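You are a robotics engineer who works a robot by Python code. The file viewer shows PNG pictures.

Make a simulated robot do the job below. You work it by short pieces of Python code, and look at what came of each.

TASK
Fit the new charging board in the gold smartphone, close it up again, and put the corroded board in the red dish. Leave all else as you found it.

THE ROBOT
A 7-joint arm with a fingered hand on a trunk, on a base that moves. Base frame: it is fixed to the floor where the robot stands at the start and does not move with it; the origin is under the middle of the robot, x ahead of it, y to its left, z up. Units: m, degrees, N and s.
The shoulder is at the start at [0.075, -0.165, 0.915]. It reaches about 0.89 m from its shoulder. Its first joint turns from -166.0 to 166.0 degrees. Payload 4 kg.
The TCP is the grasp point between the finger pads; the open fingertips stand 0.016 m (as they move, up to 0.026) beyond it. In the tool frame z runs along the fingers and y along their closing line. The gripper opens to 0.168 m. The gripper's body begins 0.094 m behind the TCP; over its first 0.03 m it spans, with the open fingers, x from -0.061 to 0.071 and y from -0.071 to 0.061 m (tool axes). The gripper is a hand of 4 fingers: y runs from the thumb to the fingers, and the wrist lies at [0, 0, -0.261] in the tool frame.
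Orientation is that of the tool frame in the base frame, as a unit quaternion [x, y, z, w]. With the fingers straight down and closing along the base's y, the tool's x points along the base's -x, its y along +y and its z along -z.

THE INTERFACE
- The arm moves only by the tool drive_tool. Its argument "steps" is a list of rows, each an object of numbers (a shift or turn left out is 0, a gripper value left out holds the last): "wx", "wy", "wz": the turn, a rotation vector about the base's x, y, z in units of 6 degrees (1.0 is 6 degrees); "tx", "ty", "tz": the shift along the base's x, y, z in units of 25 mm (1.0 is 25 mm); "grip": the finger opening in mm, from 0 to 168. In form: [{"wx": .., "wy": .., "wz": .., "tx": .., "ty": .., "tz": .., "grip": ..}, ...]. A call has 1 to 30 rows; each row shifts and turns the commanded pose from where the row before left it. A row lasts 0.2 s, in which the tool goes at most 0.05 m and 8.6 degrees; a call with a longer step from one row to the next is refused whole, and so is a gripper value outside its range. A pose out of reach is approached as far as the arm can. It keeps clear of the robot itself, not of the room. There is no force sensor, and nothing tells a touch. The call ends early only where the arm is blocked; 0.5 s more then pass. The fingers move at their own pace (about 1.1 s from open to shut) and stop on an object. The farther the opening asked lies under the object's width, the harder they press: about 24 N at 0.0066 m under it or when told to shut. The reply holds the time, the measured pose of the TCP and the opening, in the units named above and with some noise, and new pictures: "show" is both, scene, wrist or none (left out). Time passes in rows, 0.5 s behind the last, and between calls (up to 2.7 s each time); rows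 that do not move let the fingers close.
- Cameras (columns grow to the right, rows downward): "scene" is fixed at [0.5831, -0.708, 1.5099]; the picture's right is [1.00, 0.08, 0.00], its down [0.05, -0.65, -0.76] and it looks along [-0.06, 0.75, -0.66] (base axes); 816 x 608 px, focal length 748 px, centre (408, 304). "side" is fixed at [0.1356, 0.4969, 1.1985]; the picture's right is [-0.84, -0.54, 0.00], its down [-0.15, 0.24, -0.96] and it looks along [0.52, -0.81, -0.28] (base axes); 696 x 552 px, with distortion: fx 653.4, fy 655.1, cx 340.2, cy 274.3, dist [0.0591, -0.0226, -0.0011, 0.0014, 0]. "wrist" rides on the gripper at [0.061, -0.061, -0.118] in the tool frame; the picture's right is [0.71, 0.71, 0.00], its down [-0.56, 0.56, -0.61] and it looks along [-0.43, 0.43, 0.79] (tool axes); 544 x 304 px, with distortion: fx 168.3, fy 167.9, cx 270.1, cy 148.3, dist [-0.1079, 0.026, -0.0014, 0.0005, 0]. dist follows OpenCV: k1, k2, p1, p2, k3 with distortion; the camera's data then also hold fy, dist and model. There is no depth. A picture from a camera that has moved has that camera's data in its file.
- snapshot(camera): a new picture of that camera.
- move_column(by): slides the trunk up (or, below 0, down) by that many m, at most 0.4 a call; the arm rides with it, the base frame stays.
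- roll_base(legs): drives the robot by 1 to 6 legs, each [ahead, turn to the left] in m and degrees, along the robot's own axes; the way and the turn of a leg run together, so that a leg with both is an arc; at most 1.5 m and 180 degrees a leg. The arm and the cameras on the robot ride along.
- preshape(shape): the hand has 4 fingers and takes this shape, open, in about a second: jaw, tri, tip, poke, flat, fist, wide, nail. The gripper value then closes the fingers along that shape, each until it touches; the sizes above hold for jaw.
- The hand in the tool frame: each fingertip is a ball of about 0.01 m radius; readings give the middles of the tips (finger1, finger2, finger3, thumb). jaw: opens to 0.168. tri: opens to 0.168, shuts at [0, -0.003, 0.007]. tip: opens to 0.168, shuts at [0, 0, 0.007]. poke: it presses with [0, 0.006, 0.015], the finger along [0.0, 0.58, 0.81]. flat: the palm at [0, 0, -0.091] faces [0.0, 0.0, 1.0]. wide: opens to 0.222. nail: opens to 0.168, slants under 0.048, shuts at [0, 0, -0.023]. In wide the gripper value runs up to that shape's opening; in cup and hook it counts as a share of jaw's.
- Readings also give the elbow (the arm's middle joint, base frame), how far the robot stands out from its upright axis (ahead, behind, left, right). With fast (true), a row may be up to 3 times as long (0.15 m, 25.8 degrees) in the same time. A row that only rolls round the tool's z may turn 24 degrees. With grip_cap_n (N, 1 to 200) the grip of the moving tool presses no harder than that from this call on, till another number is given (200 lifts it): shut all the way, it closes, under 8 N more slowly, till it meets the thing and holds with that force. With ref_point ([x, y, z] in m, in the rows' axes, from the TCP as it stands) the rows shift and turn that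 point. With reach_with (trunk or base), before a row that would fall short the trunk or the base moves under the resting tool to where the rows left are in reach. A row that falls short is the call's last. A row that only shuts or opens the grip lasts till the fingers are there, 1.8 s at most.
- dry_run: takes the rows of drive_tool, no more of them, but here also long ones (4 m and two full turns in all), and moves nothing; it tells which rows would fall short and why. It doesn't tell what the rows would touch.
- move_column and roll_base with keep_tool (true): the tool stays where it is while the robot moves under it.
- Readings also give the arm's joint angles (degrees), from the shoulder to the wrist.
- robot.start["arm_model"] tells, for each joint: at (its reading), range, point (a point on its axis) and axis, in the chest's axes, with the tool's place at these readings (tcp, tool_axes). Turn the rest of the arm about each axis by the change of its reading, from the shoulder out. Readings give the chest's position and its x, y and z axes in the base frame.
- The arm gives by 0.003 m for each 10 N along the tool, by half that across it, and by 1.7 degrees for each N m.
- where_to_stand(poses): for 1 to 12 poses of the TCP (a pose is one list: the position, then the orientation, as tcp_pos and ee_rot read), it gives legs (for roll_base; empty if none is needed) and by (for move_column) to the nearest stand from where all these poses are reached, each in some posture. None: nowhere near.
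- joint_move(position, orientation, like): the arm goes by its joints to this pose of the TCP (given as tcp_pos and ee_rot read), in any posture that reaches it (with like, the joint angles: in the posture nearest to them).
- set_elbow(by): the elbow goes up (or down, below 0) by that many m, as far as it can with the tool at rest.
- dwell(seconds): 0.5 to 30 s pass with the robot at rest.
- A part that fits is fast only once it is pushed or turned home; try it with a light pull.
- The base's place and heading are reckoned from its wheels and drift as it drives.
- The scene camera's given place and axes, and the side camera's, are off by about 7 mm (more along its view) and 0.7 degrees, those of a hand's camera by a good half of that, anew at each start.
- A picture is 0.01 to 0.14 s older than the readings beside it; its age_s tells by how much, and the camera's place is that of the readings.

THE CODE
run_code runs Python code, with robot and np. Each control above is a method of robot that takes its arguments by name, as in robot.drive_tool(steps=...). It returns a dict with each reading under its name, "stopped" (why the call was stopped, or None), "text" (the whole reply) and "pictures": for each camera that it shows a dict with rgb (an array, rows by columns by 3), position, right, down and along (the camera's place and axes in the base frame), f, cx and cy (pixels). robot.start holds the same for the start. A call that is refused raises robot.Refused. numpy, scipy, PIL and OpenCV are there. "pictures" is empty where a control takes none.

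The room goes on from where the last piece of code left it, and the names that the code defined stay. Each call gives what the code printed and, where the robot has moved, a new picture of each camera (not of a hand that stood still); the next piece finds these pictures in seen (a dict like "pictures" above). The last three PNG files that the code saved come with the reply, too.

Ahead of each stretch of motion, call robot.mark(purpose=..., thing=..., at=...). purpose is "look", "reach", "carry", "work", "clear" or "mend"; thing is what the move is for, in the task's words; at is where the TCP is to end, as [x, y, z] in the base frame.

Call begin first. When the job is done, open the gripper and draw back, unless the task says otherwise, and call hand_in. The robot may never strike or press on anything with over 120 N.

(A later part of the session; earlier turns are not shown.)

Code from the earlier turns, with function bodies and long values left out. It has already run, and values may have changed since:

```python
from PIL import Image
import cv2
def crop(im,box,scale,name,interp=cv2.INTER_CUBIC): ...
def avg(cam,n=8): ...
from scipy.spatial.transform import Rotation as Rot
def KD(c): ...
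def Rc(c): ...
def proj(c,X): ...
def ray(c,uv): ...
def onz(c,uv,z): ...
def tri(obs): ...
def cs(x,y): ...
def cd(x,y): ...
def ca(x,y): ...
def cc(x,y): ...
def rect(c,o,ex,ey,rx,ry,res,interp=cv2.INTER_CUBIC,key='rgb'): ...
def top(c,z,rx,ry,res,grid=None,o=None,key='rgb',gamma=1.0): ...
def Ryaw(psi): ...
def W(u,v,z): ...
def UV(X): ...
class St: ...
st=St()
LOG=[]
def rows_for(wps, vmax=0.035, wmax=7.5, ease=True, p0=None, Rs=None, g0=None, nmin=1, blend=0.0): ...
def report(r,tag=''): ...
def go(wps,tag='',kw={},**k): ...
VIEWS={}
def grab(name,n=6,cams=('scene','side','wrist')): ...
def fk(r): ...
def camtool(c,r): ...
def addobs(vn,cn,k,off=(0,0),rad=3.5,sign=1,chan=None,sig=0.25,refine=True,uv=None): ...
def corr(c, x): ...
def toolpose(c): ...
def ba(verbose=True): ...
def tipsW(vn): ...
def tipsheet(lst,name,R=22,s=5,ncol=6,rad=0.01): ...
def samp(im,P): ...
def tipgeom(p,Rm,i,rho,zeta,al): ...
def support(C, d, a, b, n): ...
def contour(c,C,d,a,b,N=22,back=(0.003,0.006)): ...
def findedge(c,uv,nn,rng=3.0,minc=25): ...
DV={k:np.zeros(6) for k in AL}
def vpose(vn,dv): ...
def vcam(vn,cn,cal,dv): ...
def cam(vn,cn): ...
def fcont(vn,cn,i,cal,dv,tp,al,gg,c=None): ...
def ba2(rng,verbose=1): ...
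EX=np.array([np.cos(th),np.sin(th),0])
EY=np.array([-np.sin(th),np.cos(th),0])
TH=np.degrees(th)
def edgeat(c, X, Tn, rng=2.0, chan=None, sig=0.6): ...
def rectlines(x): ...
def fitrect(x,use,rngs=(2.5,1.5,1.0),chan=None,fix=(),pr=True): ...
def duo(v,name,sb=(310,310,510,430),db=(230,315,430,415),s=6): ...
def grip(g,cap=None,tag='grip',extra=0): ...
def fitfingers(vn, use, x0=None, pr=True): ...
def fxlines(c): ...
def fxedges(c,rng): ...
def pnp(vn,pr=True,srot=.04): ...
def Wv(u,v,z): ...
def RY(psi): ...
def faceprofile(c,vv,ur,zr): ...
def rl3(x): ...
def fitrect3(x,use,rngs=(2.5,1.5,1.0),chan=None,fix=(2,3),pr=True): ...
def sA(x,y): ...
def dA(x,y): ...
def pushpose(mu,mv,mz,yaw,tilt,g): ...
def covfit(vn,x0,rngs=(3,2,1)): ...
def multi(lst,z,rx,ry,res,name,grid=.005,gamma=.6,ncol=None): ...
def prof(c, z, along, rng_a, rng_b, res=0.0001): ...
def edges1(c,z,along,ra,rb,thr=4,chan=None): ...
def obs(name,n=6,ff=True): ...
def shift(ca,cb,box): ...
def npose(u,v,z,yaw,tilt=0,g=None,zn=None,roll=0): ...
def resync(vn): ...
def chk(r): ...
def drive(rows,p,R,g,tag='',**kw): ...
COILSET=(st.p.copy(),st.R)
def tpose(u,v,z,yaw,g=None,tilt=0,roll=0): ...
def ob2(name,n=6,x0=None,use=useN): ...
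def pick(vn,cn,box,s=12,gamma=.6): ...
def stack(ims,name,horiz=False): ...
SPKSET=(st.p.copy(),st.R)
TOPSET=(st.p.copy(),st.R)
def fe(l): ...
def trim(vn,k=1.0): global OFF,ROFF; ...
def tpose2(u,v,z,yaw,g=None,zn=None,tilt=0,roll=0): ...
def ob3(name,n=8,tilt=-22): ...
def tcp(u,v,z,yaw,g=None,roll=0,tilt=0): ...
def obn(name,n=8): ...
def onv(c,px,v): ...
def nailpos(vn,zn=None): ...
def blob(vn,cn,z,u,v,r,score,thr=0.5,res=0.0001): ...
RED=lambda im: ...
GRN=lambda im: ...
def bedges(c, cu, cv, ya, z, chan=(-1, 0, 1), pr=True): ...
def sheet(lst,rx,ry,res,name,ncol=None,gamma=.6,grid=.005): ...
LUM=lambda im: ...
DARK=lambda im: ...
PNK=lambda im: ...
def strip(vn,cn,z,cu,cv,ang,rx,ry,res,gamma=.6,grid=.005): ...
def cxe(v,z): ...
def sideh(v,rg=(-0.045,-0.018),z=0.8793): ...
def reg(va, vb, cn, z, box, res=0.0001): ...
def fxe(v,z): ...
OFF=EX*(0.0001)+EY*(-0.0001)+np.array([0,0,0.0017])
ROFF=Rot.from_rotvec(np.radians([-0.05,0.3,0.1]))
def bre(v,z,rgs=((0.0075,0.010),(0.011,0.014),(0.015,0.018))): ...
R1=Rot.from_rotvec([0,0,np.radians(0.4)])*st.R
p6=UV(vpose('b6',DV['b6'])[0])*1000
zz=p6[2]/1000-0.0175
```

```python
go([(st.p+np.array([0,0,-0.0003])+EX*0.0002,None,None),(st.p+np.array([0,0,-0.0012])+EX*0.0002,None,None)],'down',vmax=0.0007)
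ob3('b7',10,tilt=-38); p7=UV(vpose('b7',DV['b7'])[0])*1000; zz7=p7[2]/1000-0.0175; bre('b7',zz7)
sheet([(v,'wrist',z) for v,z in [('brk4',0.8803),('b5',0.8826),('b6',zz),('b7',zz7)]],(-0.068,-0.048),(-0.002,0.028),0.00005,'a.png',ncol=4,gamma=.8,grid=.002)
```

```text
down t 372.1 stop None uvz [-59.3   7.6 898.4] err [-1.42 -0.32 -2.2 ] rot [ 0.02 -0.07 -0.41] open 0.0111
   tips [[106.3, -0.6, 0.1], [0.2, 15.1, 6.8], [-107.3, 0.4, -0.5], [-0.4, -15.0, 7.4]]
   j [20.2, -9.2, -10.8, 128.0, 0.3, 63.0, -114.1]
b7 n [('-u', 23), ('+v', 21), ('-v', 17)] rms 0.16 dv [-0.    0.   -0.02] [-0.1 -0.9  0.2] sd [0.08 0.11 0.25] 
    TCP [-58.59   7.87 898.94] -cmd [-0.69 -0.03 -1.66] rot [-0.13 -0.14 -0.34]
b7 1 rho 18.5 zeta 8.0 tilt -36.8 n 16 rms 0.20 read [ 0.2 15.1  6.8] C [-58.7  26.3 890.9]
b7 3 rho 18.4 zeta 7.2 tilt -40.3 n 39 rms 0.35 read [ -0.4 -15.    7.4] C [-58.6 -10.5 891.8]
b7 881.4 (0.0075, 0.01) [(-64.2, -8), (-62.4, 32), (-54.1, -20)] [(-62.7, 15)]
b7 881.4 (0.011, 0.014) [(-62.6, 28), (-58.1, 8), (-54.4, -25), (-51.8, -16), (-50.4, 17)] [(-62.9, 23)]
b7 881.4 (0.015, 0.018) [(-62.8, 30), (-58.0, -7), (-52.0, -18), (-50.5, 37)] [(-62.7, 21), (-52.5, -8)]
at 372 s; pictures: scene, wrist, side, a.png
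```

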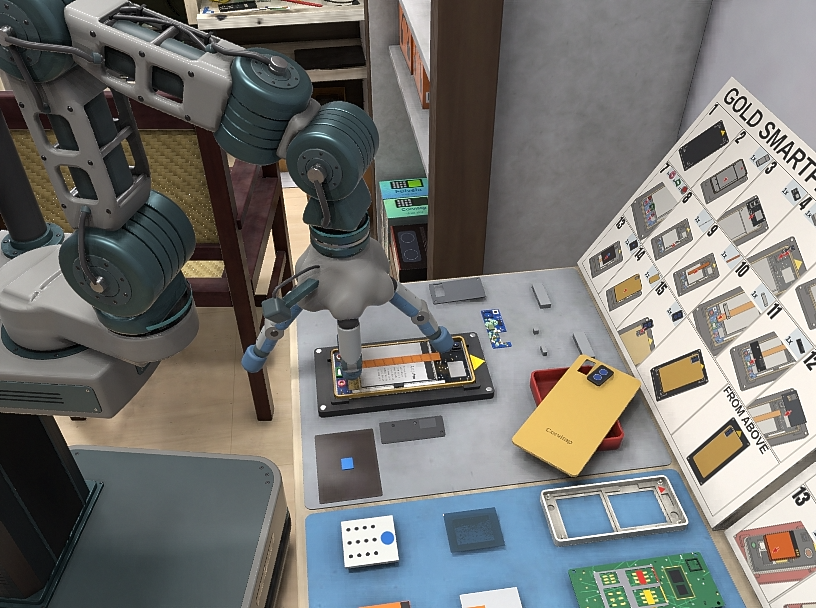

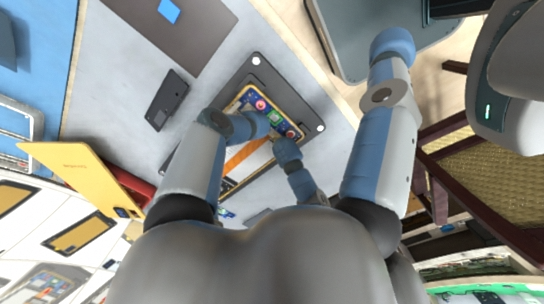

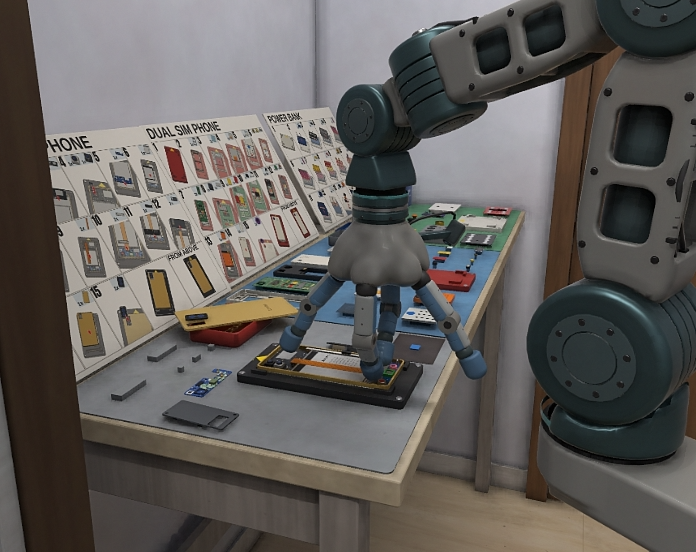

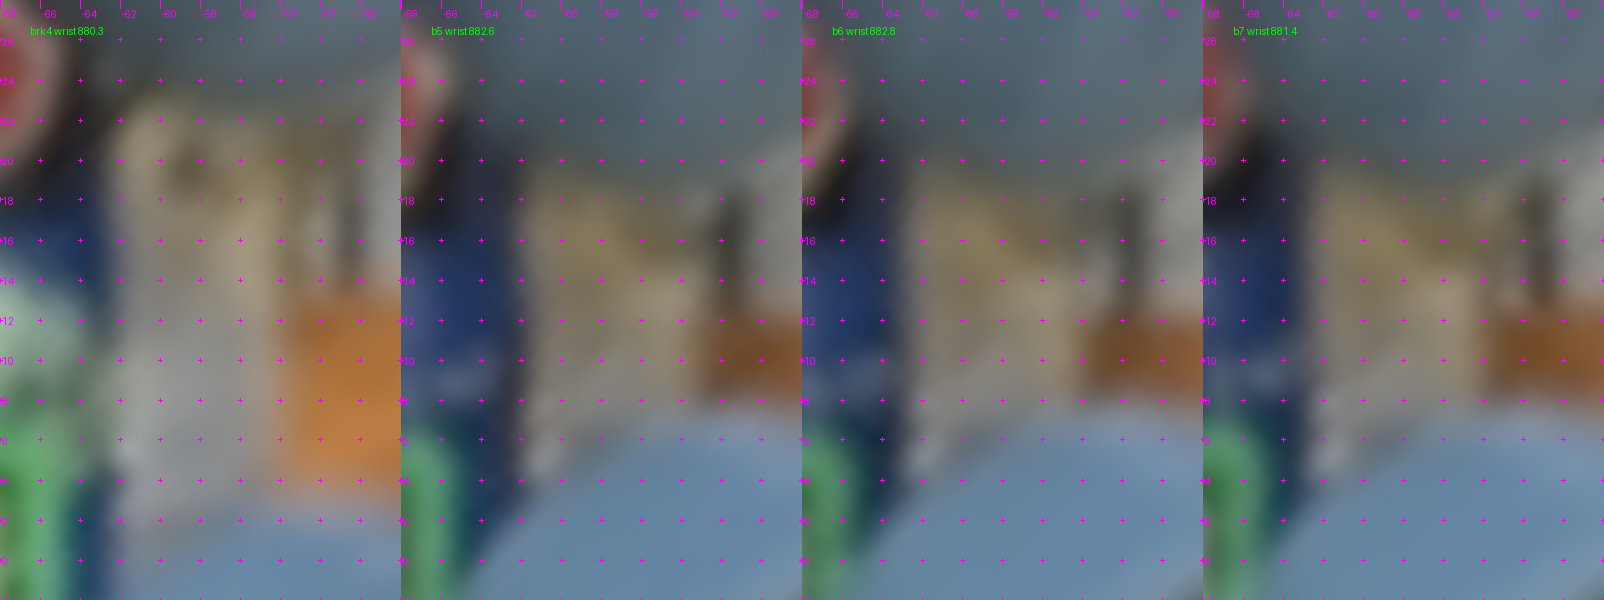

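```python
go([(st.p+np.array([0,0,-0.0016])+EX*0.0003+EY*0.0001,None,None)],'seat',vmax=0.0008)
ob3('b8',8,tilt=-38); bre('b8',0.8803)
robot.mark(purpose='work',thing='silver bracket',at=list(map(float,W(-0.0578,0.008,0.898))))
grip(15,4,'open')
go([(st.p+np.array([0,0,0.0055]),None,None)],'up',vmax=0.004)
ob3('b9',10,tilt=-38); bre('b9',0.8803)
sheet([(v,c,0.8803) for v in ('brk0','b9') for c in ('side','wrist')],(-0.070,-0.046),(-0.012,0.030),0.00006,'a.png',ncol=4,gamma=.8,grid=.002)
```

```text
seat t 373.2 stop None uvz [-58.    7.3 898.2] err [-0.45 -0.71 -0.8 ] rot [ 0.02 -0.07 -0.41] open 0.0111
   tips [[106.3, -0.6, 0.1], [0.2, 15.1, 6.8], [-107.3, 0.4, -0.5], [-0.4, -15.0, 7.4]]
   j [20.1, -9.2, -10.5, 127.9, 0.3, 62.8, -114.0]
b8 n [('-u', 24), ('+v', 20), ('-v', 17)] rms 0.15 dv [-0.   -0.   -0.01] [ 1.1 -0.5 -0.6] sd [0.08 0.11 0.25] 
    TCP [-57.71   7.71 897.97] -cmd [-0.11 -0.29 -1.03] rot [-0.03 -0.1  -0.4 ]
b8 1 rho 18.5 zeta 8.3 tilt -34.9 n 17 rms 0.18 read [ 0.2 15.1  6.8] C [-57.8  26.2 889.6]
b8 3 rho 18.1 zeta 7.2 tilt -40.6 n 38 rms 0.29 read [ -0.4 -15.    7.4] C [-57.7 -10.4 890.8]
b8 880.3 (0.0075, 0.01) [(-65.7, -7), (-63.6, -8), (-61.4, 33), (-53.1, -18)] [(-61.7, 17), (-54.0, 7)]
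b8 880.3 (0.011, 0.014) [(-61.6, 24), (-57.3, 8), (-53.4, -21)] [(-61.8, 23), (-52.6, 7)]
b8 880.3 (0.015, 0.018) [(-61.8, 30), (-57.2, -7), (-52.5, 7), (-51.1, -26)] [(-61.6, 23)]
open t 373.9 stop None uvz [-58.    7.3 898.2] err [-0.45 -0.71 -0.8 ] rot [ 0.02 -0.07 -0.41] open 0.0145
   tips [[121.2, 0.1, -10.2], [0.4, 16.0, 7.2], [-120.3, 0.3, -9.9], [-0.2, -17.2, 7.0]]
   j [20.1, -9.2, -10.5, 127.9, 0.3, 62.7, -114.0]
up t 375.0 stop None uvz [-57.9   8.2 902. ] err [-0.35  0.19 -2.5 ] rot [ 0.02 -0.07 -0.41] open 0.0154
   tips [[124.0, 0.3, -12.5], [0.6, 17.6, 5.7], [-124.2, 0.3, -13.4], [-0.2, -17.2, 7.0]]
   j [18.9, -7.1, -11.1, 127.4, 0.2, 63.8, -114.8]
b9 n [('-u', 25), ('+v', 20), ('-v', 14)] rms 0.14 dv [-0.    0.   -0.01] [ 0.9 -0.5 -1. ] sd [0.08 0.12 0.27] 
    TCP [-57.91   8.34 902.72] -cmd [-0.31  0.34 -1.78] rot [ 0.05 -0.2  -0.42]
b9 1 rho 20.5 zeta 7.2 tilt -27.3 n 16 rms 0.31 read [ 0.6 17.6  5.7] C [-58.   28.8 895.5]
b9 3 rho 19.2 zeta 8.4 tilt -38.8 n 46 rms 0.32 read [ -0.2 -17.2   7. ] C [-57.9 -10.9 894.3]
b9 880.3 (0.0075, 0.01) [(-65.6, -11), (-64.0, -10), (-61.7, 39), (-60.0, -7), (-53.7, -10)] [(-62.0, 19), (-54.0, 11)]
b9 880.3 (0.011, 0.014) [(-65.6, -8), (-61.6, 35), (-53.7, -15), (-51.4, -10)] [(-62.0, 21), (-53.5, 12)]
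b9 880.3 (0.015, 0.018) [(-61.8, 37), (-55.5, 10), (-53.6, -22), (-51.2, -23), (-50.3, 10)] [(-61.8, 25), (-52.5, -9)]
at 375 s; pictures: scene, wrist, side, a.png
```

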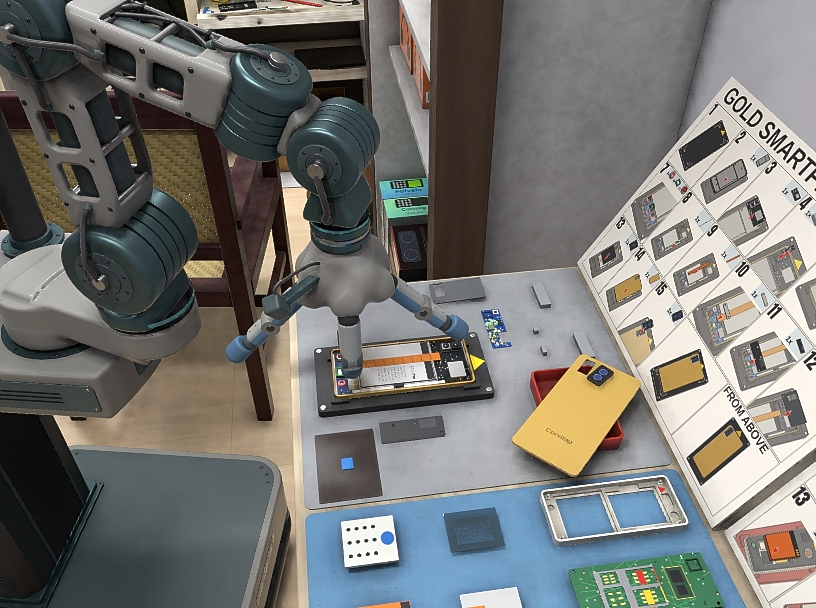

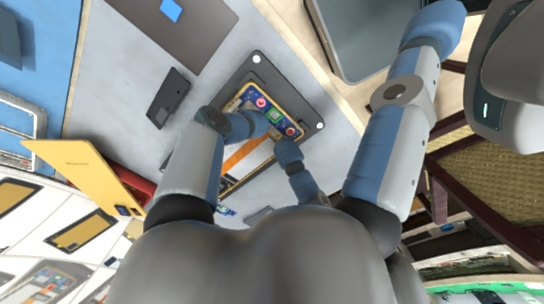

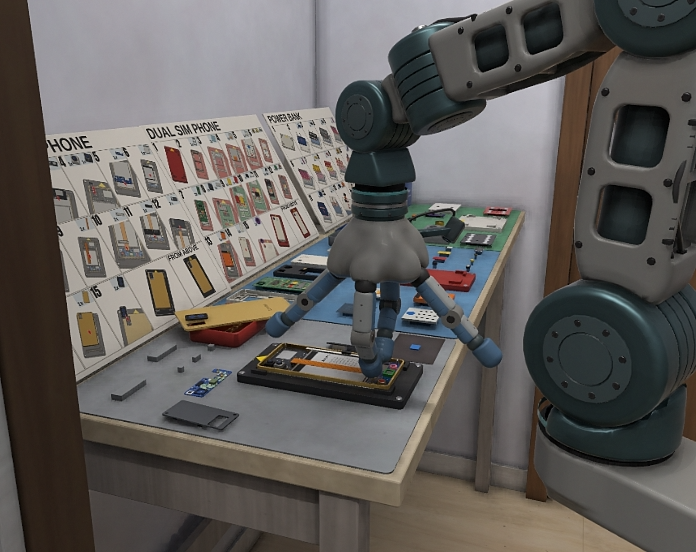

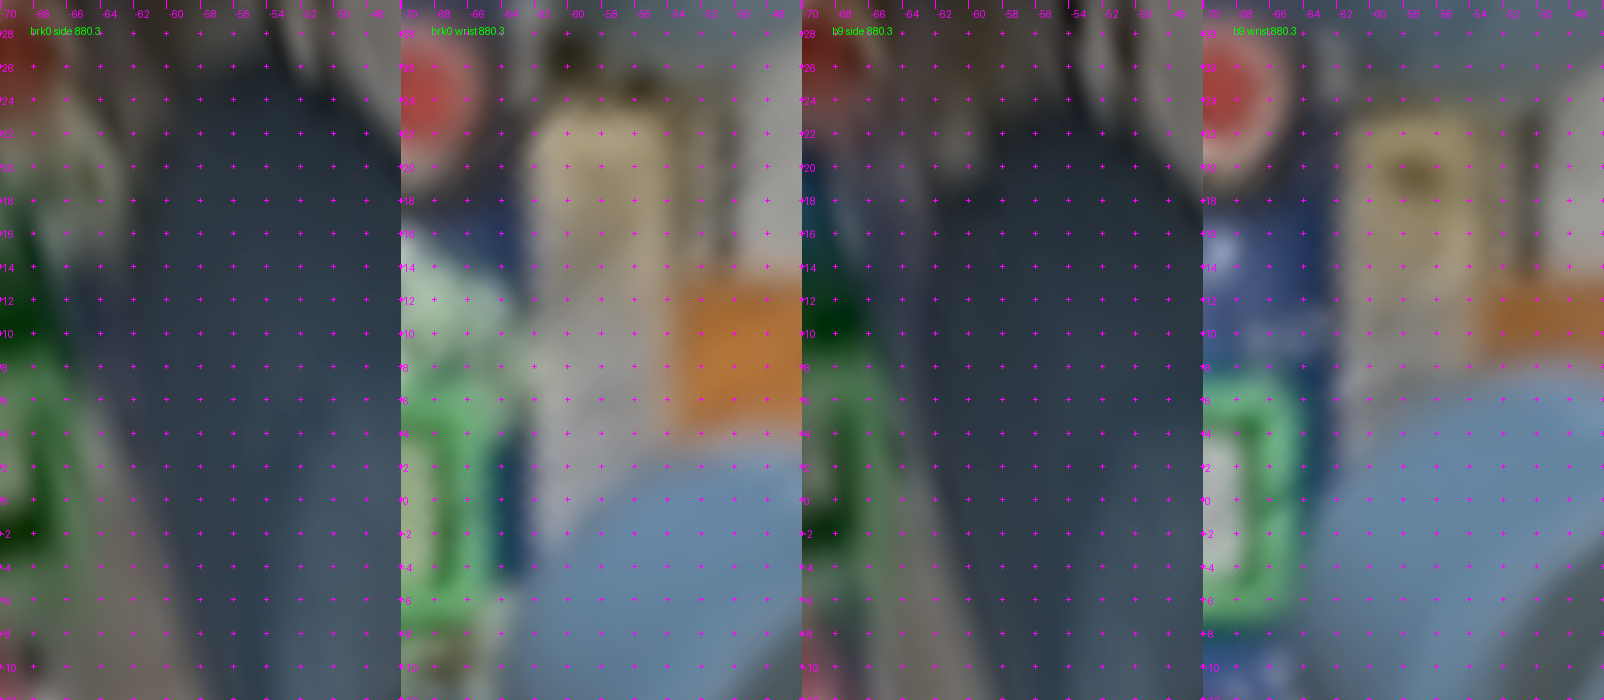

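```python
grip(0,2,'close',extra=2)
pc=st.p.copy()
go([(pc+np.array([0,0,-0.0035]),None,None),(pc+np.array([0,0,-0.0105]),None,None)],'press',vmax=0.0022)
ob3('b10',6,tilt=-42)
robot.mark(purpose='clear',thing='silver bracket',at=list(map(float,W(-0.050,-0.01,0.915))))
go([(pc+np.array([0,0,0.004]),None,None)],'up',vmax=0.006)
ob3('b11',8,tilt=-42); bre('b11',0.8803,rgs=((0.011,0.014),(0.015,0.018),(0.019,0.022)))
sheet([(v,c,0.8803) for v in ('b9','b11') for c in ('side','wrist')],(-0.070,-0.046),(-0.012,0.030),0.00006,'a.png',ncol=4,gamma=.8,grid=.002)
```

```text
close t 376.5 stop None uvz [-57.9   7.8 901.9] err [-0.34 -0.22 -2.6 ] rot [ 0.02 -0.07 -0.41] open 0.0
   tips [[119.9, -0.7, -8.6], [0.6, 8.9, 7.1], [-118.2, 0.2, -7.1], [0.4, -6.8, 7.0]]
   j [18.9, -7.2, -11.0, 127.4, 0.3, 63.8, -114.8]
press t 378.0 stop None uvz [-58.5   7.5 898.5] err [-0.91 -0.5   4.5 ] rot [-0.05 -0.43 -0.29] open 0.0
   tips [[119.9, -0.7, -8.6], [0.6, 8.9, 7.1], [-115.3, -0.4, -5.8], [0.1, -6.0, 7.2]]
   j [18.9, -7.2, -10.7, 128.2, 0.1, 62.4, -114.8]
b10 n [('+u', 2), ('-u', 23), ('+v', 20), ('-v', 25)] rms 0.08 dv [ 0. -0. -0.] [ 0.6 -0.1  0.1] sd [0.08 0.09 0.22] 
    TCP [-57.64   7.99 897.85] -cmd [-0.04 -0.01  3.85] rot [-0.11 -0.49 -0.38]
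b10 1 rho 12.2 zeta 8.0 tilt -37.1 n 11 rms 0.24 read [0.6 8.9 7.1] C [-57.6  20.2 889.8]
b10 3 rho 7.2 zeta 10.1 tilt -40.2 n 27 rms 0.35 read [ 0.1 -6.   7.2] C [-57.6   0.7 887.8]
up t 379.8 stop None uvz [-56.6   7.5 907.8] err [ 1.03 -0.53 -0.7 ] rot [-0.08 -0.2  -0.41] open 0.0
   tips [[119.9, -0.7, -8.6], [0.6, 8.9, 7.1], [-115.3, -0.4, -5.8], [0.0, -7.1, 7.4]]
   j [18.9, -7.3, -11.3, 126.8, 0.3, 64.7, -114.8]
b11 n [('+u', 3), ('-u', 21), ('+v', 20), ('-v', 25)] rms 0.1 dv [-0.01  0.   -0.03] [ 0.4 -1.8 -0.8] sd [0.09 0.1  0.23] 
    TCP [-57.7    7.93 907.18] -cmd [-0.1  -0.07 -1.32] rot [-0.09 -0.11 -0.34]
b11 1 rho 12.3 zeta 8.2 tilt -39.7 n 13 rms 0.12 read [0.6 8.9 7.1] C [-57.8  20.2 899. ]
b11 3 rho 6.6 zeta 10.9 tilt -39.7 n 30 rms 0.32 read [ 0.  -7.1  7.4] C [-57.7   1.3 896.3]
b11 880.3 (0.011, 0.014) [(-61.4, 19)] [(-62.5, 7)]
b11 880.3 (0.015, 0.018) [(-61.6, 13)] [(-61.7, 25), (-58.2, -19)]
b11 880.3 (0.019, 0.022) [(-65.7, -11), (-62.0, 10), (-59.8, -10)] [(-65.1, -14), (-61.5, 14), (-58.0, -8)]
at 380 s; pictures: scene, wrist, side, a.png
```

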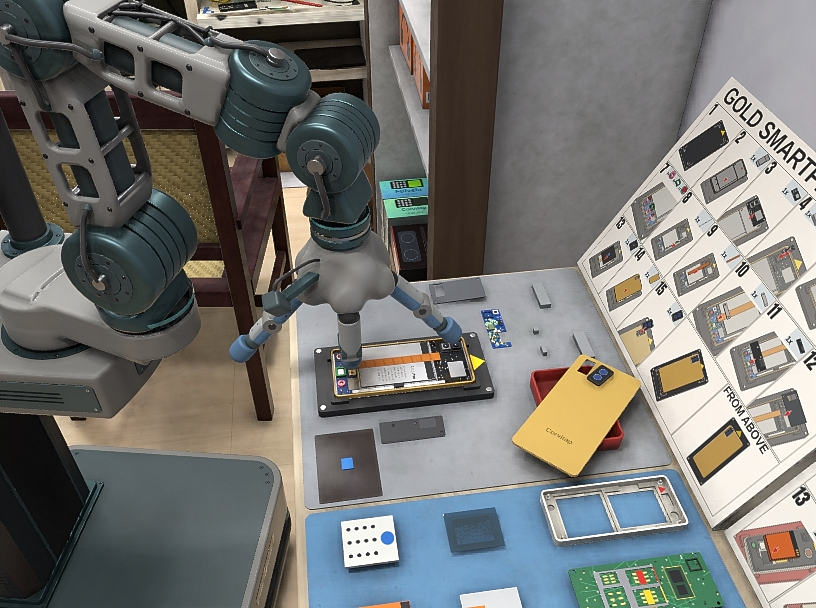

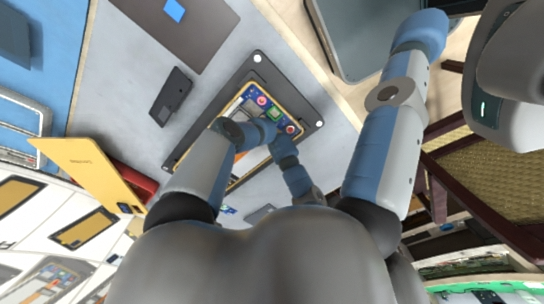

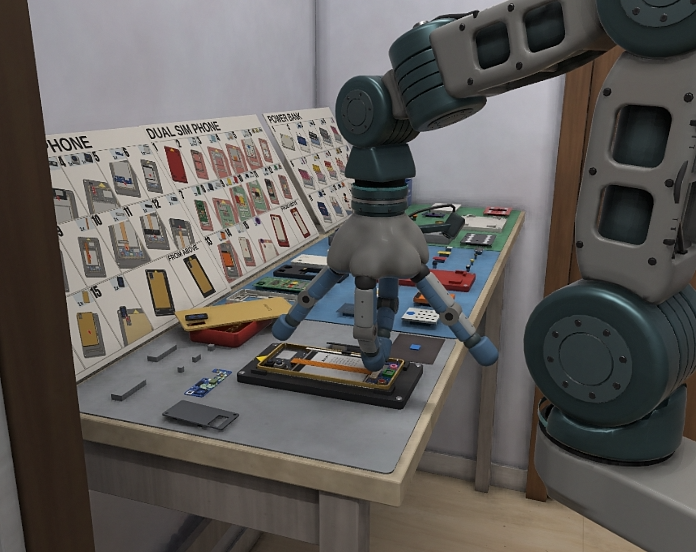

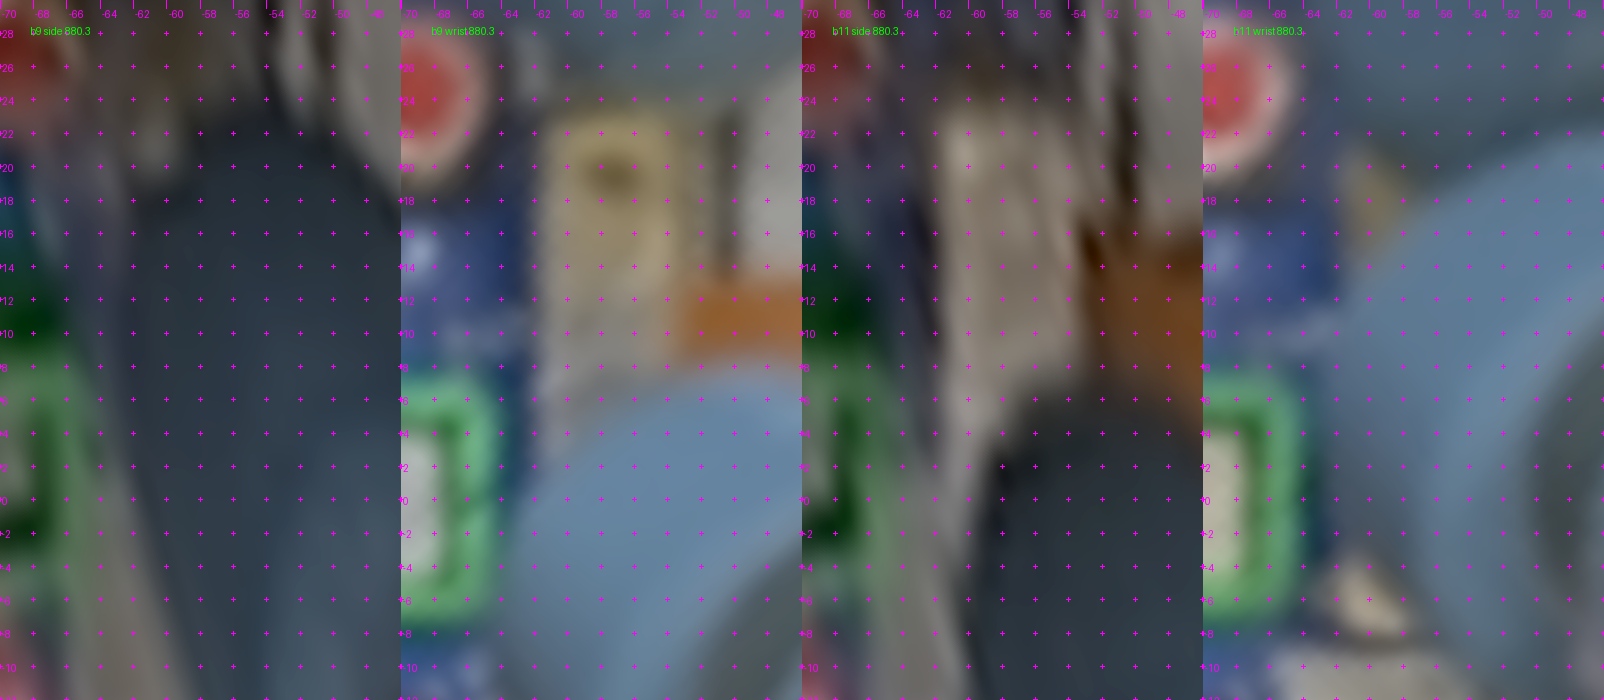

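```python
for i,(tag,p,R,g,r) in enumerate(LOG):
    if tag.startswith(('spk','top','in0')) or 'speak' in tag or i>len(LOG)-14:
        e=R.as_matrix(); 
        print(i,tag,'cmd',np.round(UV(p)*1000,1),'g',g,'act',np.round(UV(np.array(r['tcp_pos']))*1000,1),'op',r['opening'],'yaw',round(np.degrees(np.arctan2(e[1,1],e[0,1]))-90-TH,1),'tips',np.round(np.array(r['fingertips'])[[1,3],1:]*1000,1).tolist())
print(OFF,np.degrees(ROFF.as_rotvec()))
```

```text
121 toport cmd [-67.8   0.9 873.5] g 5.5 act [-66.5   2.7 871. ] op 0.0069 yaw -0.1 tips [[12.8, -23.5], [-12.0, -22.5]]
126 topink cmd [-70.9 -18.2 877.5] g 12 act [-69.4 -17.6 876.8] op 0.0118 yaw -90.0 tips [[14.9, -23.0], [-14.7, -23.9]]
235 down cmd [ 19.   98.5 880.6] g 19 act [ 18.9  97.8 880.6] op 0.0187 yaw -2.4 tips [[18.5, 7.5], [-19.3, 7.3]]
236 grip cmd [ 19.   98.5 880.6] g 0 act [ 18.9  97.4 880.8] op 0.011 yaw -2.4 tips [[15.1, 6.8], [-15.0, 7.4]]
237 lift cmd [ 19.   98.5 888.6] g 0 act [ 19.   98.9 889. ] op 0.0111 yaw -2.4 tips [[15.1, 6.8], [-15.0, 7.4]]
238 carry cmd [-57.3   8.1 903.9] g 0 act [-57.9   8.5 901.9] op 0.0111 yaw 0.1 tips [[15.1, 6.8], [-15.0, 7.4]]
239 align cmd [-57.6   7.7 902. ] g 0 act [-57.5   8.1 900.9] op 0.0111 yaw 0.5 tips [[15.1, 6.8], [-15.0, 7.4]]
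240 align cmd [-58.1   7.9 901.8] g 0 act [-59.3   7.7 900.1] op 0.0111 yaw 0.5 tips [[15.1, 6.8], [-15.0, 7.4]]
241 down cmd [-57.9   7.9 900.6] g 0 act [-59.3   7.6 898.4] op 0.0111 yaw 0.5 tips [[15.1, 6.8], [-15.0, 7.4]]
242 seat cmd [-57.6   8.  899. ] g 0 act [-58.    7.3 898.2] op 0.0111 yaw 0.5 tips [[15.1, 6.8], [-15.0, 7.4]]
243 open cmd [-57.6   8.  899. ] g 15 act [-58.    7.3 898.2] op 0.0145 yaw 0.5 tips [[16.0, 7.2], [-17.2, 7.0]]
244 up cmd [-57.6   8.  904.5] g 15 act [-57.9   8.2 902. ] op 0.0154 yaw 0.5 tips [[17.6, 5.7], [-17.2, 7.0]]
245 close cmd [-57.6   8.  904.5] g 0 act [-57.9   7.8 901.9] op 0.0 yaw 0.5 tips [[8.9, 7.1], [-6.8, 7.0]]
246 press cmd [-57.6   8.  894. ] g 0 act [-58.5   7.5 898.5] op 0.0 yaw 0.5 tips [[8.9, 7.1], [-6.0, 7.2]]
247 up cmd [-57.6   8.  908.5] g 0 act [-56.6   7.5 907.8] op 0.0 yaw 0.5 tips [[8.9, 7.1], [-7.1, 7.4]]
[ 0.0001 -0.0001  0.0017] [-0.05  0.3   0.1 ]
at 380 s; pictures: none, as the robot has not moved
```

```python
def vinfo(vn):
    v=VIEWS[vn]; r=v['r']; p,Rm=vpose(vn,DV.get(vn,np.zeros(6)))
    yaw=np.degrees(np.arctan2(Rm[1,1],Rm[0,1]))-90-TH
    print(vn,'cmd',np.round(UV(v['cmd'][0])*1000,1),'g',v['cmd'][2],'pose',np.round(UV(p)*1000,1),'dv' if vn in DV else '--','yaw %.1f'%yaw,'z-axis',np.round([Rm[:,2]@EX,Rm[:,2]@EY],3),'op',r['opening'],np.round(np.array(r['fingertips'])[[1,3],1:]*1000,1).tolist())
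for vn in ['spk%d'%i for i in range(12)]+['in0']+['top%d'%i for i in range(7)]+['b11']: vinfo(vn)
print(SPKSET,TOPSET,COILSET)
sheet([('b11','scene',0.866),('b11','side',0.866),('b11','wrist',0.866)],(-0.045,0.045),(-0.11,-0.06),0.00012,'a.png',ncol=1)
sheet([('park1','scene',0.8816),('spk0','scene',0.8816),('b11','scene',0.8816),('b11','wrist',0.8816)],(-0.085,-0.04),(-0.042,0.042),0.00012,'b.png')
Image.fromarray(VIEWS['b11']['scene']['rgb']).save('c.png')
```

```text
spk0 cmd [-65.   -2.8 911.3] g 16 pose [-65.1  -2.9 911.2] dv yaw -89.8 z-axis [0.004 0.001] op 0.0212 [[16.1, 3.6], [-14.3, 3.7]]
spk1 cmd [-64.4  -1.9 900.4] g 16 pose [-64.4  -1.7 899.9] dv yaw -89.9 z-axis [ 0.005 -0.001] op 0.0153 [[17.0, 6.0], [-17.9, 7.1]]
spk2 cmd [-64.4  -1.9 897.7] g 16 pose [-64.3  -1.8 897.8] dv yaw -89.9 z-axis [0.004 0.001] op 0.0153 [[17.0, 6.4], [-17.9, 7.1]]
spk3 cmd [-64.4  -1.9 899.7] g 16 pose [-63.6  -1.9 899.3] dv yaw -89.8 z-axis [0.006 0.001] op 0.0153 [[17.0, 6.4], [-17.9, 7.1]]
spk4 cmd [-64.4  -1.9 899.7] g 0 pose [-64.7  -1.9 898.3] dv yaw -89.9 z-axis [ 0.002 -0.001] op 0.001 [[11.7, 7.6], [-11.1, 7.2]]
spk5 cmd [-64.4  -1.9 906.7] g 0 pose [-63.9  -1.8 907.1] dv yaw -89.8 z-axis [ 0.003 -0.002] op 0.0015 [[8.2, 5.1], [-7.6, 6.8]]
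spk6 cmd [-64.4  -1.9 899.8] g 14 pose [-64.2  -2.4 899.2] dv yaw -89.8 z-axis [ 0.005 -0.001] op 0.0143 [[16.2, 6.7], [-16.2, 6.7]]
spk7 cmd [-64.4  -1.9 899.8] g 0 pose [-64.3  -2.3 899.4] dv yaw -89.8 z-axis [ 0.005 -0.001] op 0.004 [[11.7, 6.2], [-12.6, 7.1]]
spk8 cmd [-64.4  -1.9 905.8] g 0 pose [-64.3  -1.9 905.9] dv yaw -89.8 z-axis [ 0.005 -0.003] op 0.004 [[11.7, 6.2], [-12.6, 7.1]]
spk9 cmd [  2.1 -84.9 893.7] g 0 pose [  1.4 -86.  894.2] dv yaw -0.3 z-axis [ 0.007 -0.002] op 0.004 [[11.7, 6.2], [-12.6, 7.1]]
spk10 cmd [  2.1 -84.9 882.2] g 0 pose [  2.4 -85.2 882.9] dv yaw -0.3 z-axis [ 0.01  -0.003] op 0.0038 [[8.2, 4.6], [-7.4, 5.2]]
spk11 cmd [  2.1 -84.9 882.2] g 3.05 pose [  2.3 -85.2 882.9] dv yaw -0.3 z-axis [ 0.011 -0.003] op 0.0038 [[8.2, 4.6], [-7.4, 5.2]]
in0 cmd [ 30.1 -39.9 938.7] g 26 pose [ 30.2 -39.6 937.6] dv yaw -40.0 z-axis [-0.001 -0.003] op 0.025 [[22.0, 6.6], [-21.7, 6.4]]
top0 cmd [ 58.1   0.6 902.7] g 26 pose [ 57.5  -0.6 902.2] dv yaw -89.9 z-axis [-0.001  0.001] op 0.025 [[22.0, 6.6], [-21.7, 6.4]]
top1 cmd [ 58.3   0.2 898.6] g 21.8 pose [ 58.   -0.5 898. ] dv yaw -89.7 z-axis [0.01 0.  ] op 0.0215 [[20.3, 6.0], [-19.7, 6.6]]
top2 cmd [ 58.3   0.2 898.6] g 0 pose [ 57.5  -0.4 898.2] dv yaw -89.8 z-axis [0.01 0.  ] op 0.0161 [[19.7, 7.8], [-18.4, 6.0]]
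top3 cmd [ 58.3   0.2 906.1] g 0 pose [ 57.7  -0.3 906. ] dv yaw -89.8 z-axis [ 0.01  -0.001] op 0.0162 [[19.7, 7.8], [-18.4, 6.0]]
top4 cmd [ 92.7 139.2 893.1] g 0 pose [ 93.  139.6 892. ] dv yaw 0.1 z-axis [0.012 0.006] op 0.0162 [[19.7, 7.8], [-18.4, 6.0]]
top5 cmd [ 92.7 139.2 882.7] g 0 pose [ 92.8 139.8 883.8] dv yaw 0.1 z-axis [0.014 0.005] op 0.0162 [[19.7, 7.8], [-18.4, 6.0]]
top6 cmd [ 92.7 139.2 882.7] g 28 pose [ 92.5 140.7 882.3] dv yaw 0.0 z-axis [0.012 0.006] op 0.0303 [[21.3, 4.5], [-21.3, 5.8]]
b11 cmd [-57.6   8.  908.5] g 0 pose [-57.7   7.9 907.2] dv yaw 0.2 z-axis [-0.004 -0.002] op 0.0 [[8.9, 7.1], [-7.1, 7.4]]
(array([ 0.5474, -0.1837,  0.8822]), Rotation.from_matrix(array([[-0.9751, -0.2218,  0.0026],
                            [-0.2218,  0.9751,  0.0026],
                            [-0.0031,  0.002 , -1.    ]]))) (array([0.5863, 0.0549, 0.8827]), Rotation.from_matrix(array([[-0.9752, -0.2213,  0.0061],
                            [-0.2213,  0.9752,  0.0049],
                            [-0.007 ,  0.0034, -1.    ]]))) (array([ 0.4828, -0.2323,  0.8523]), Rotation.from_matrix(array([[-0.9375, -0.221 ,  0.2688],
                            [-0.2124,  0.9753,  0.0609],
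                            [-0.2756,  0.    , -0.9613]])))
at 380 s; pictures: a.png, b.png, c.png
```

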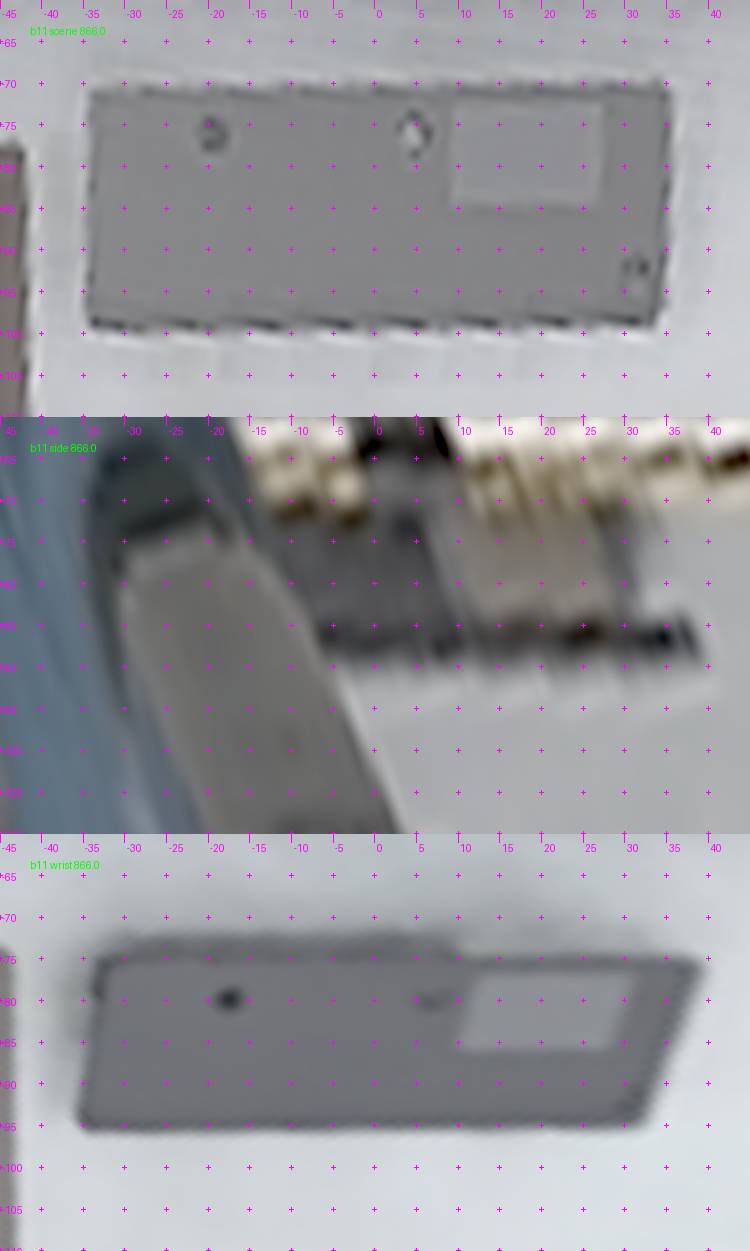

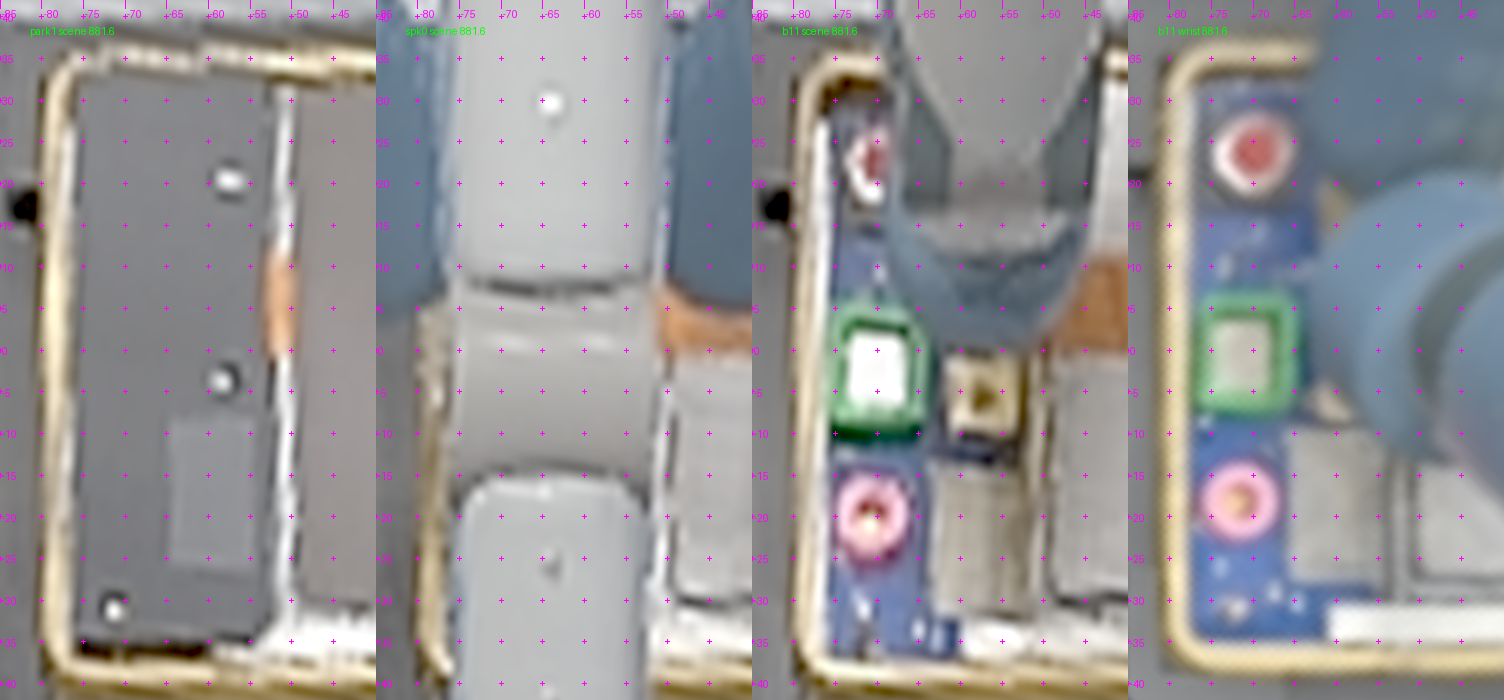

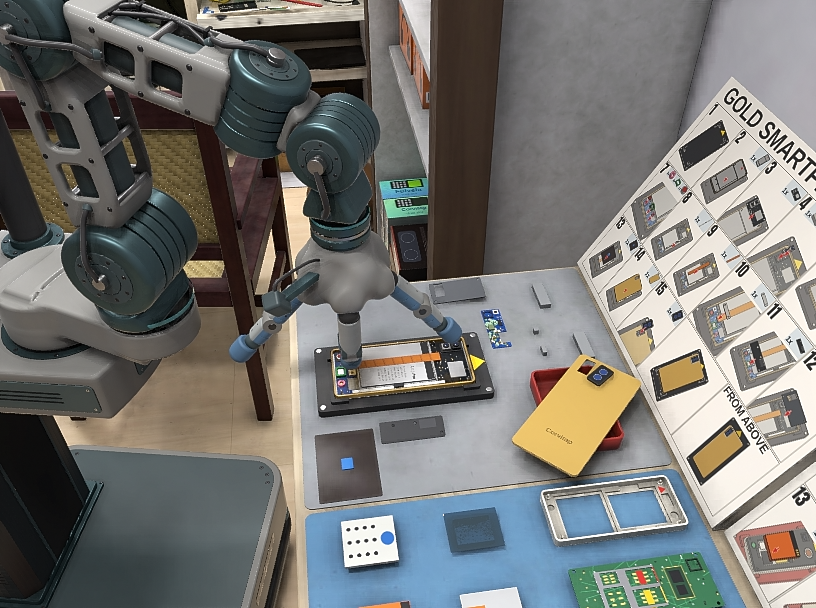

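```python
import builtins
cS,cD,cW=[cam('b11',k) for k in ('scene','side','wrist')]
x0=[0.0005,-0.0845,0.0694,0.0236,0.0,0.866,0.0,0.0]
for tv in (0.2,):
    for idx in (6,7):
        x=list(x0); x[idx]=tv
        L=rl3(np.array(x)); print(idx,{k:np.round(UV(v[0][len(v[0])//2])*1000,1).tolist() for k,v in L.items()})
sheet([('spk8','wrist',0.8895),('spk9','wrist',0.8777),('spk9','scene',0.8777)],(-0.1,0.045),(-0.11,0.045),0.0003,'a.png')
ims=[]
for vn in ['spk8','spk9','spk11','b11']:
    im=VIEWS[vn]['wrist']['rgb']; ims.append(cv2.resize(im[40:304,100:440],None,fx=2.2,fy=2.2,interpolation=cv2.INTER_CUBIC))
Image.fromarray(np.vstack([np.hstack(ims[:2]),np.hstack(ims[2:])])).save('b.png')
```

```text
6 {'+u': [35.2, -84.5, 872.9], '-u': [-34.2, -84.5, 859.1], '+v': [0.5, -72.7, 866.0], '-v': [0.5, -96.3, 866.0]}
7 {'+u': [35.2, -84.5, 866.0], '-u': [-34.2, -84.5, 866.0], '+v': [0.5, -72.7, 868.4], '-v': [0.5, -96.3, 863.6]}
at 380 s; pictures: a.png, b.png
```

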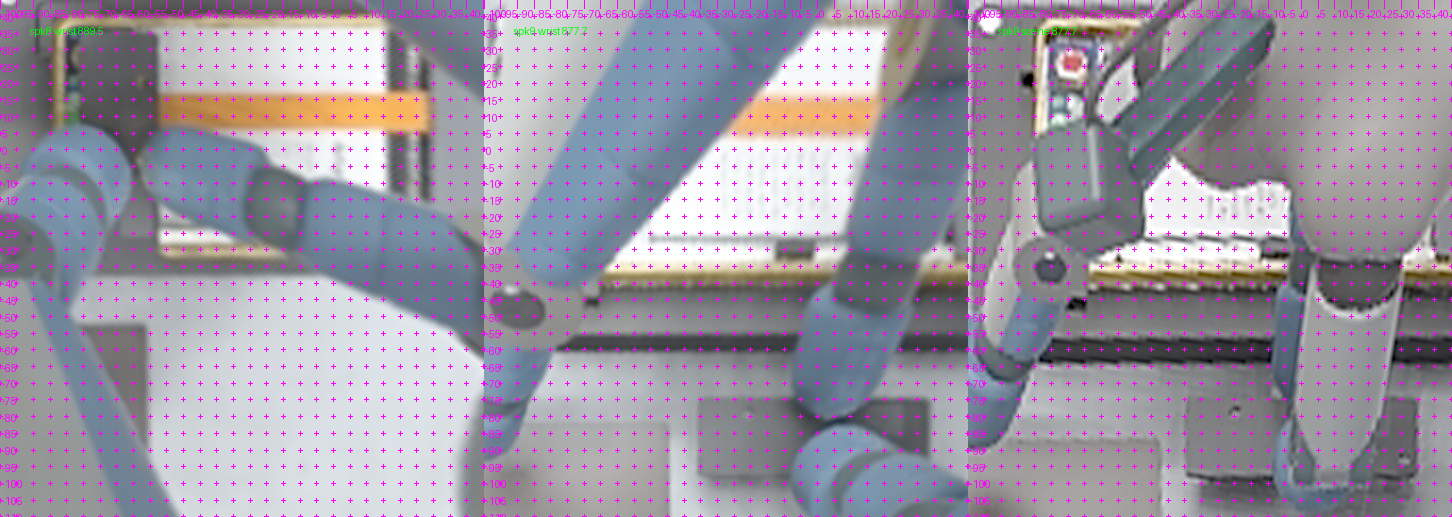

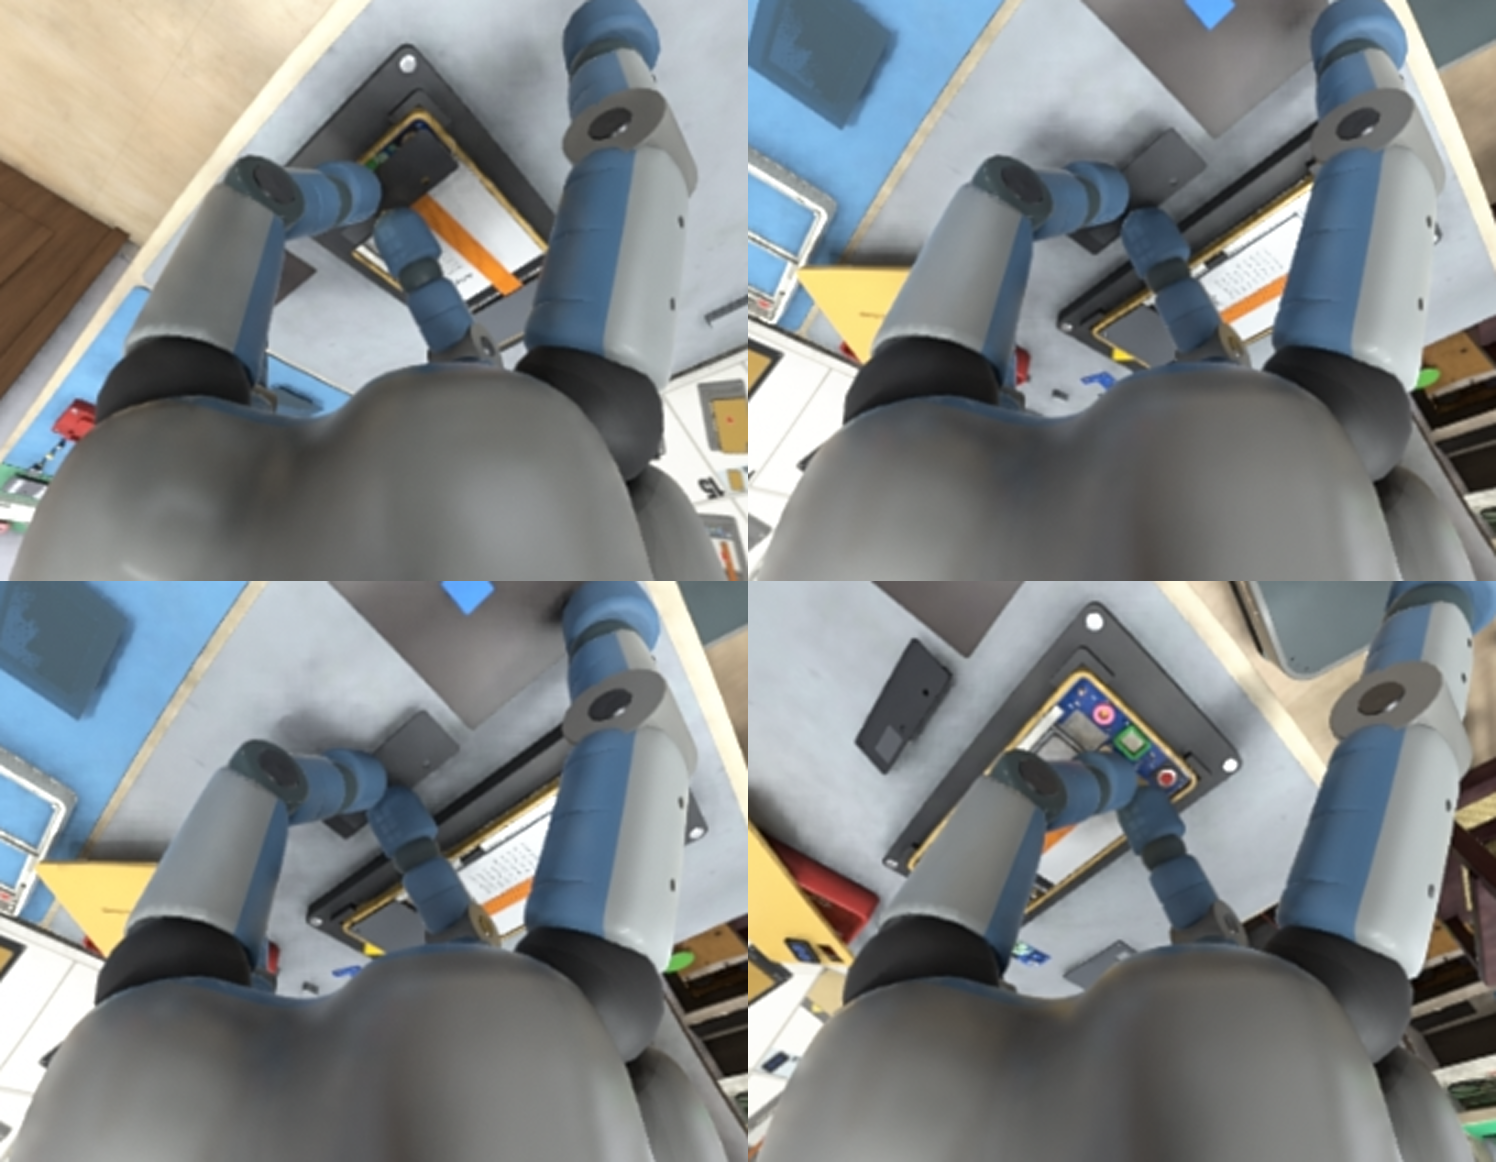

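```python
x=fitrect3([0.0005,-0.0845,0.0694,0.0236,0.0,0.866,0.0,0.2],[(cS,['+u','-u','+v','-v']),(cW,['+u','-u','-v'])],fix=(2,3))
XSP=x
# hole triangulation
def blob3(vn,cn,z,u,v,r,sc): 
    b,d=blob(vn,cn,z,u,v,r,sc); return proj(cam(vn,cn),W(b[0]/1000,b[1]/1000,z)[None])[0],b
DK=lambda im: np.clip(np.median(im.mean(2))-im.mean(2),0,None)
print(blob3('b11','scene',.866,-0.0195,-0.076,0.003,DK),blob3('b11','wrist',.866,-0.0175,-0.080,0.003,DK))
ims=[]
for vn in ['in0','top0','brk0','flx0','cx0','cx4','c0','c3','f0','b0']:
    if vn in VIEWS: 
        ims.append(strip(vn,'wrist',0.866,0,-0.0845,0,(-0.042,0.042),(-0.02,0.02),0.00012))
stack([np.hstack(ims[i:i+2]) for i in range(0,len(ims),2)],'a.png')
ims=[]
for vn in ['in0','top4','spk8','spk9']:
    c=cam(vn,'side'); ctr=proj(c,(W(0,-0.0845,0.866) if vn in('in0','top4','spk9') else W(-0.0645,0,0.888))[None])[0].astype(int)
    im=VIEWS[vn]['side']['f32'][ctr[1]-25:ctr[1]+25,ctr[0]-45:ctr[0]+45]
    ims.append(cv2.resize((255*(im/255.)**.6).astype(np.uint8),None,fx=8,fy=8,interpolation=cv2.INTER_CUBIC))
stack([np.hstack(ims[:2]),np.hstack(ims[2:])],'b.png')
```

```text
+u 0.12/0.14 -u -0.25/0.15 +v 0.12/0.15 -v 0.01/0.17 +u 0.23/0.21 -u 0.00/0.31 -v -0.14/0.28 
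 c [  0.35 -85.   866.08] size [69.4 23.6] yaw -0.05 tilt [ 1.32 18.43]
(array([392.8458, 425.0066]), array([-19.3 , -76.18])) (array([180.3155,  90.2462]), array([-17.53, -79.82]))
at 380 s; pictures: a.png, b.png
```

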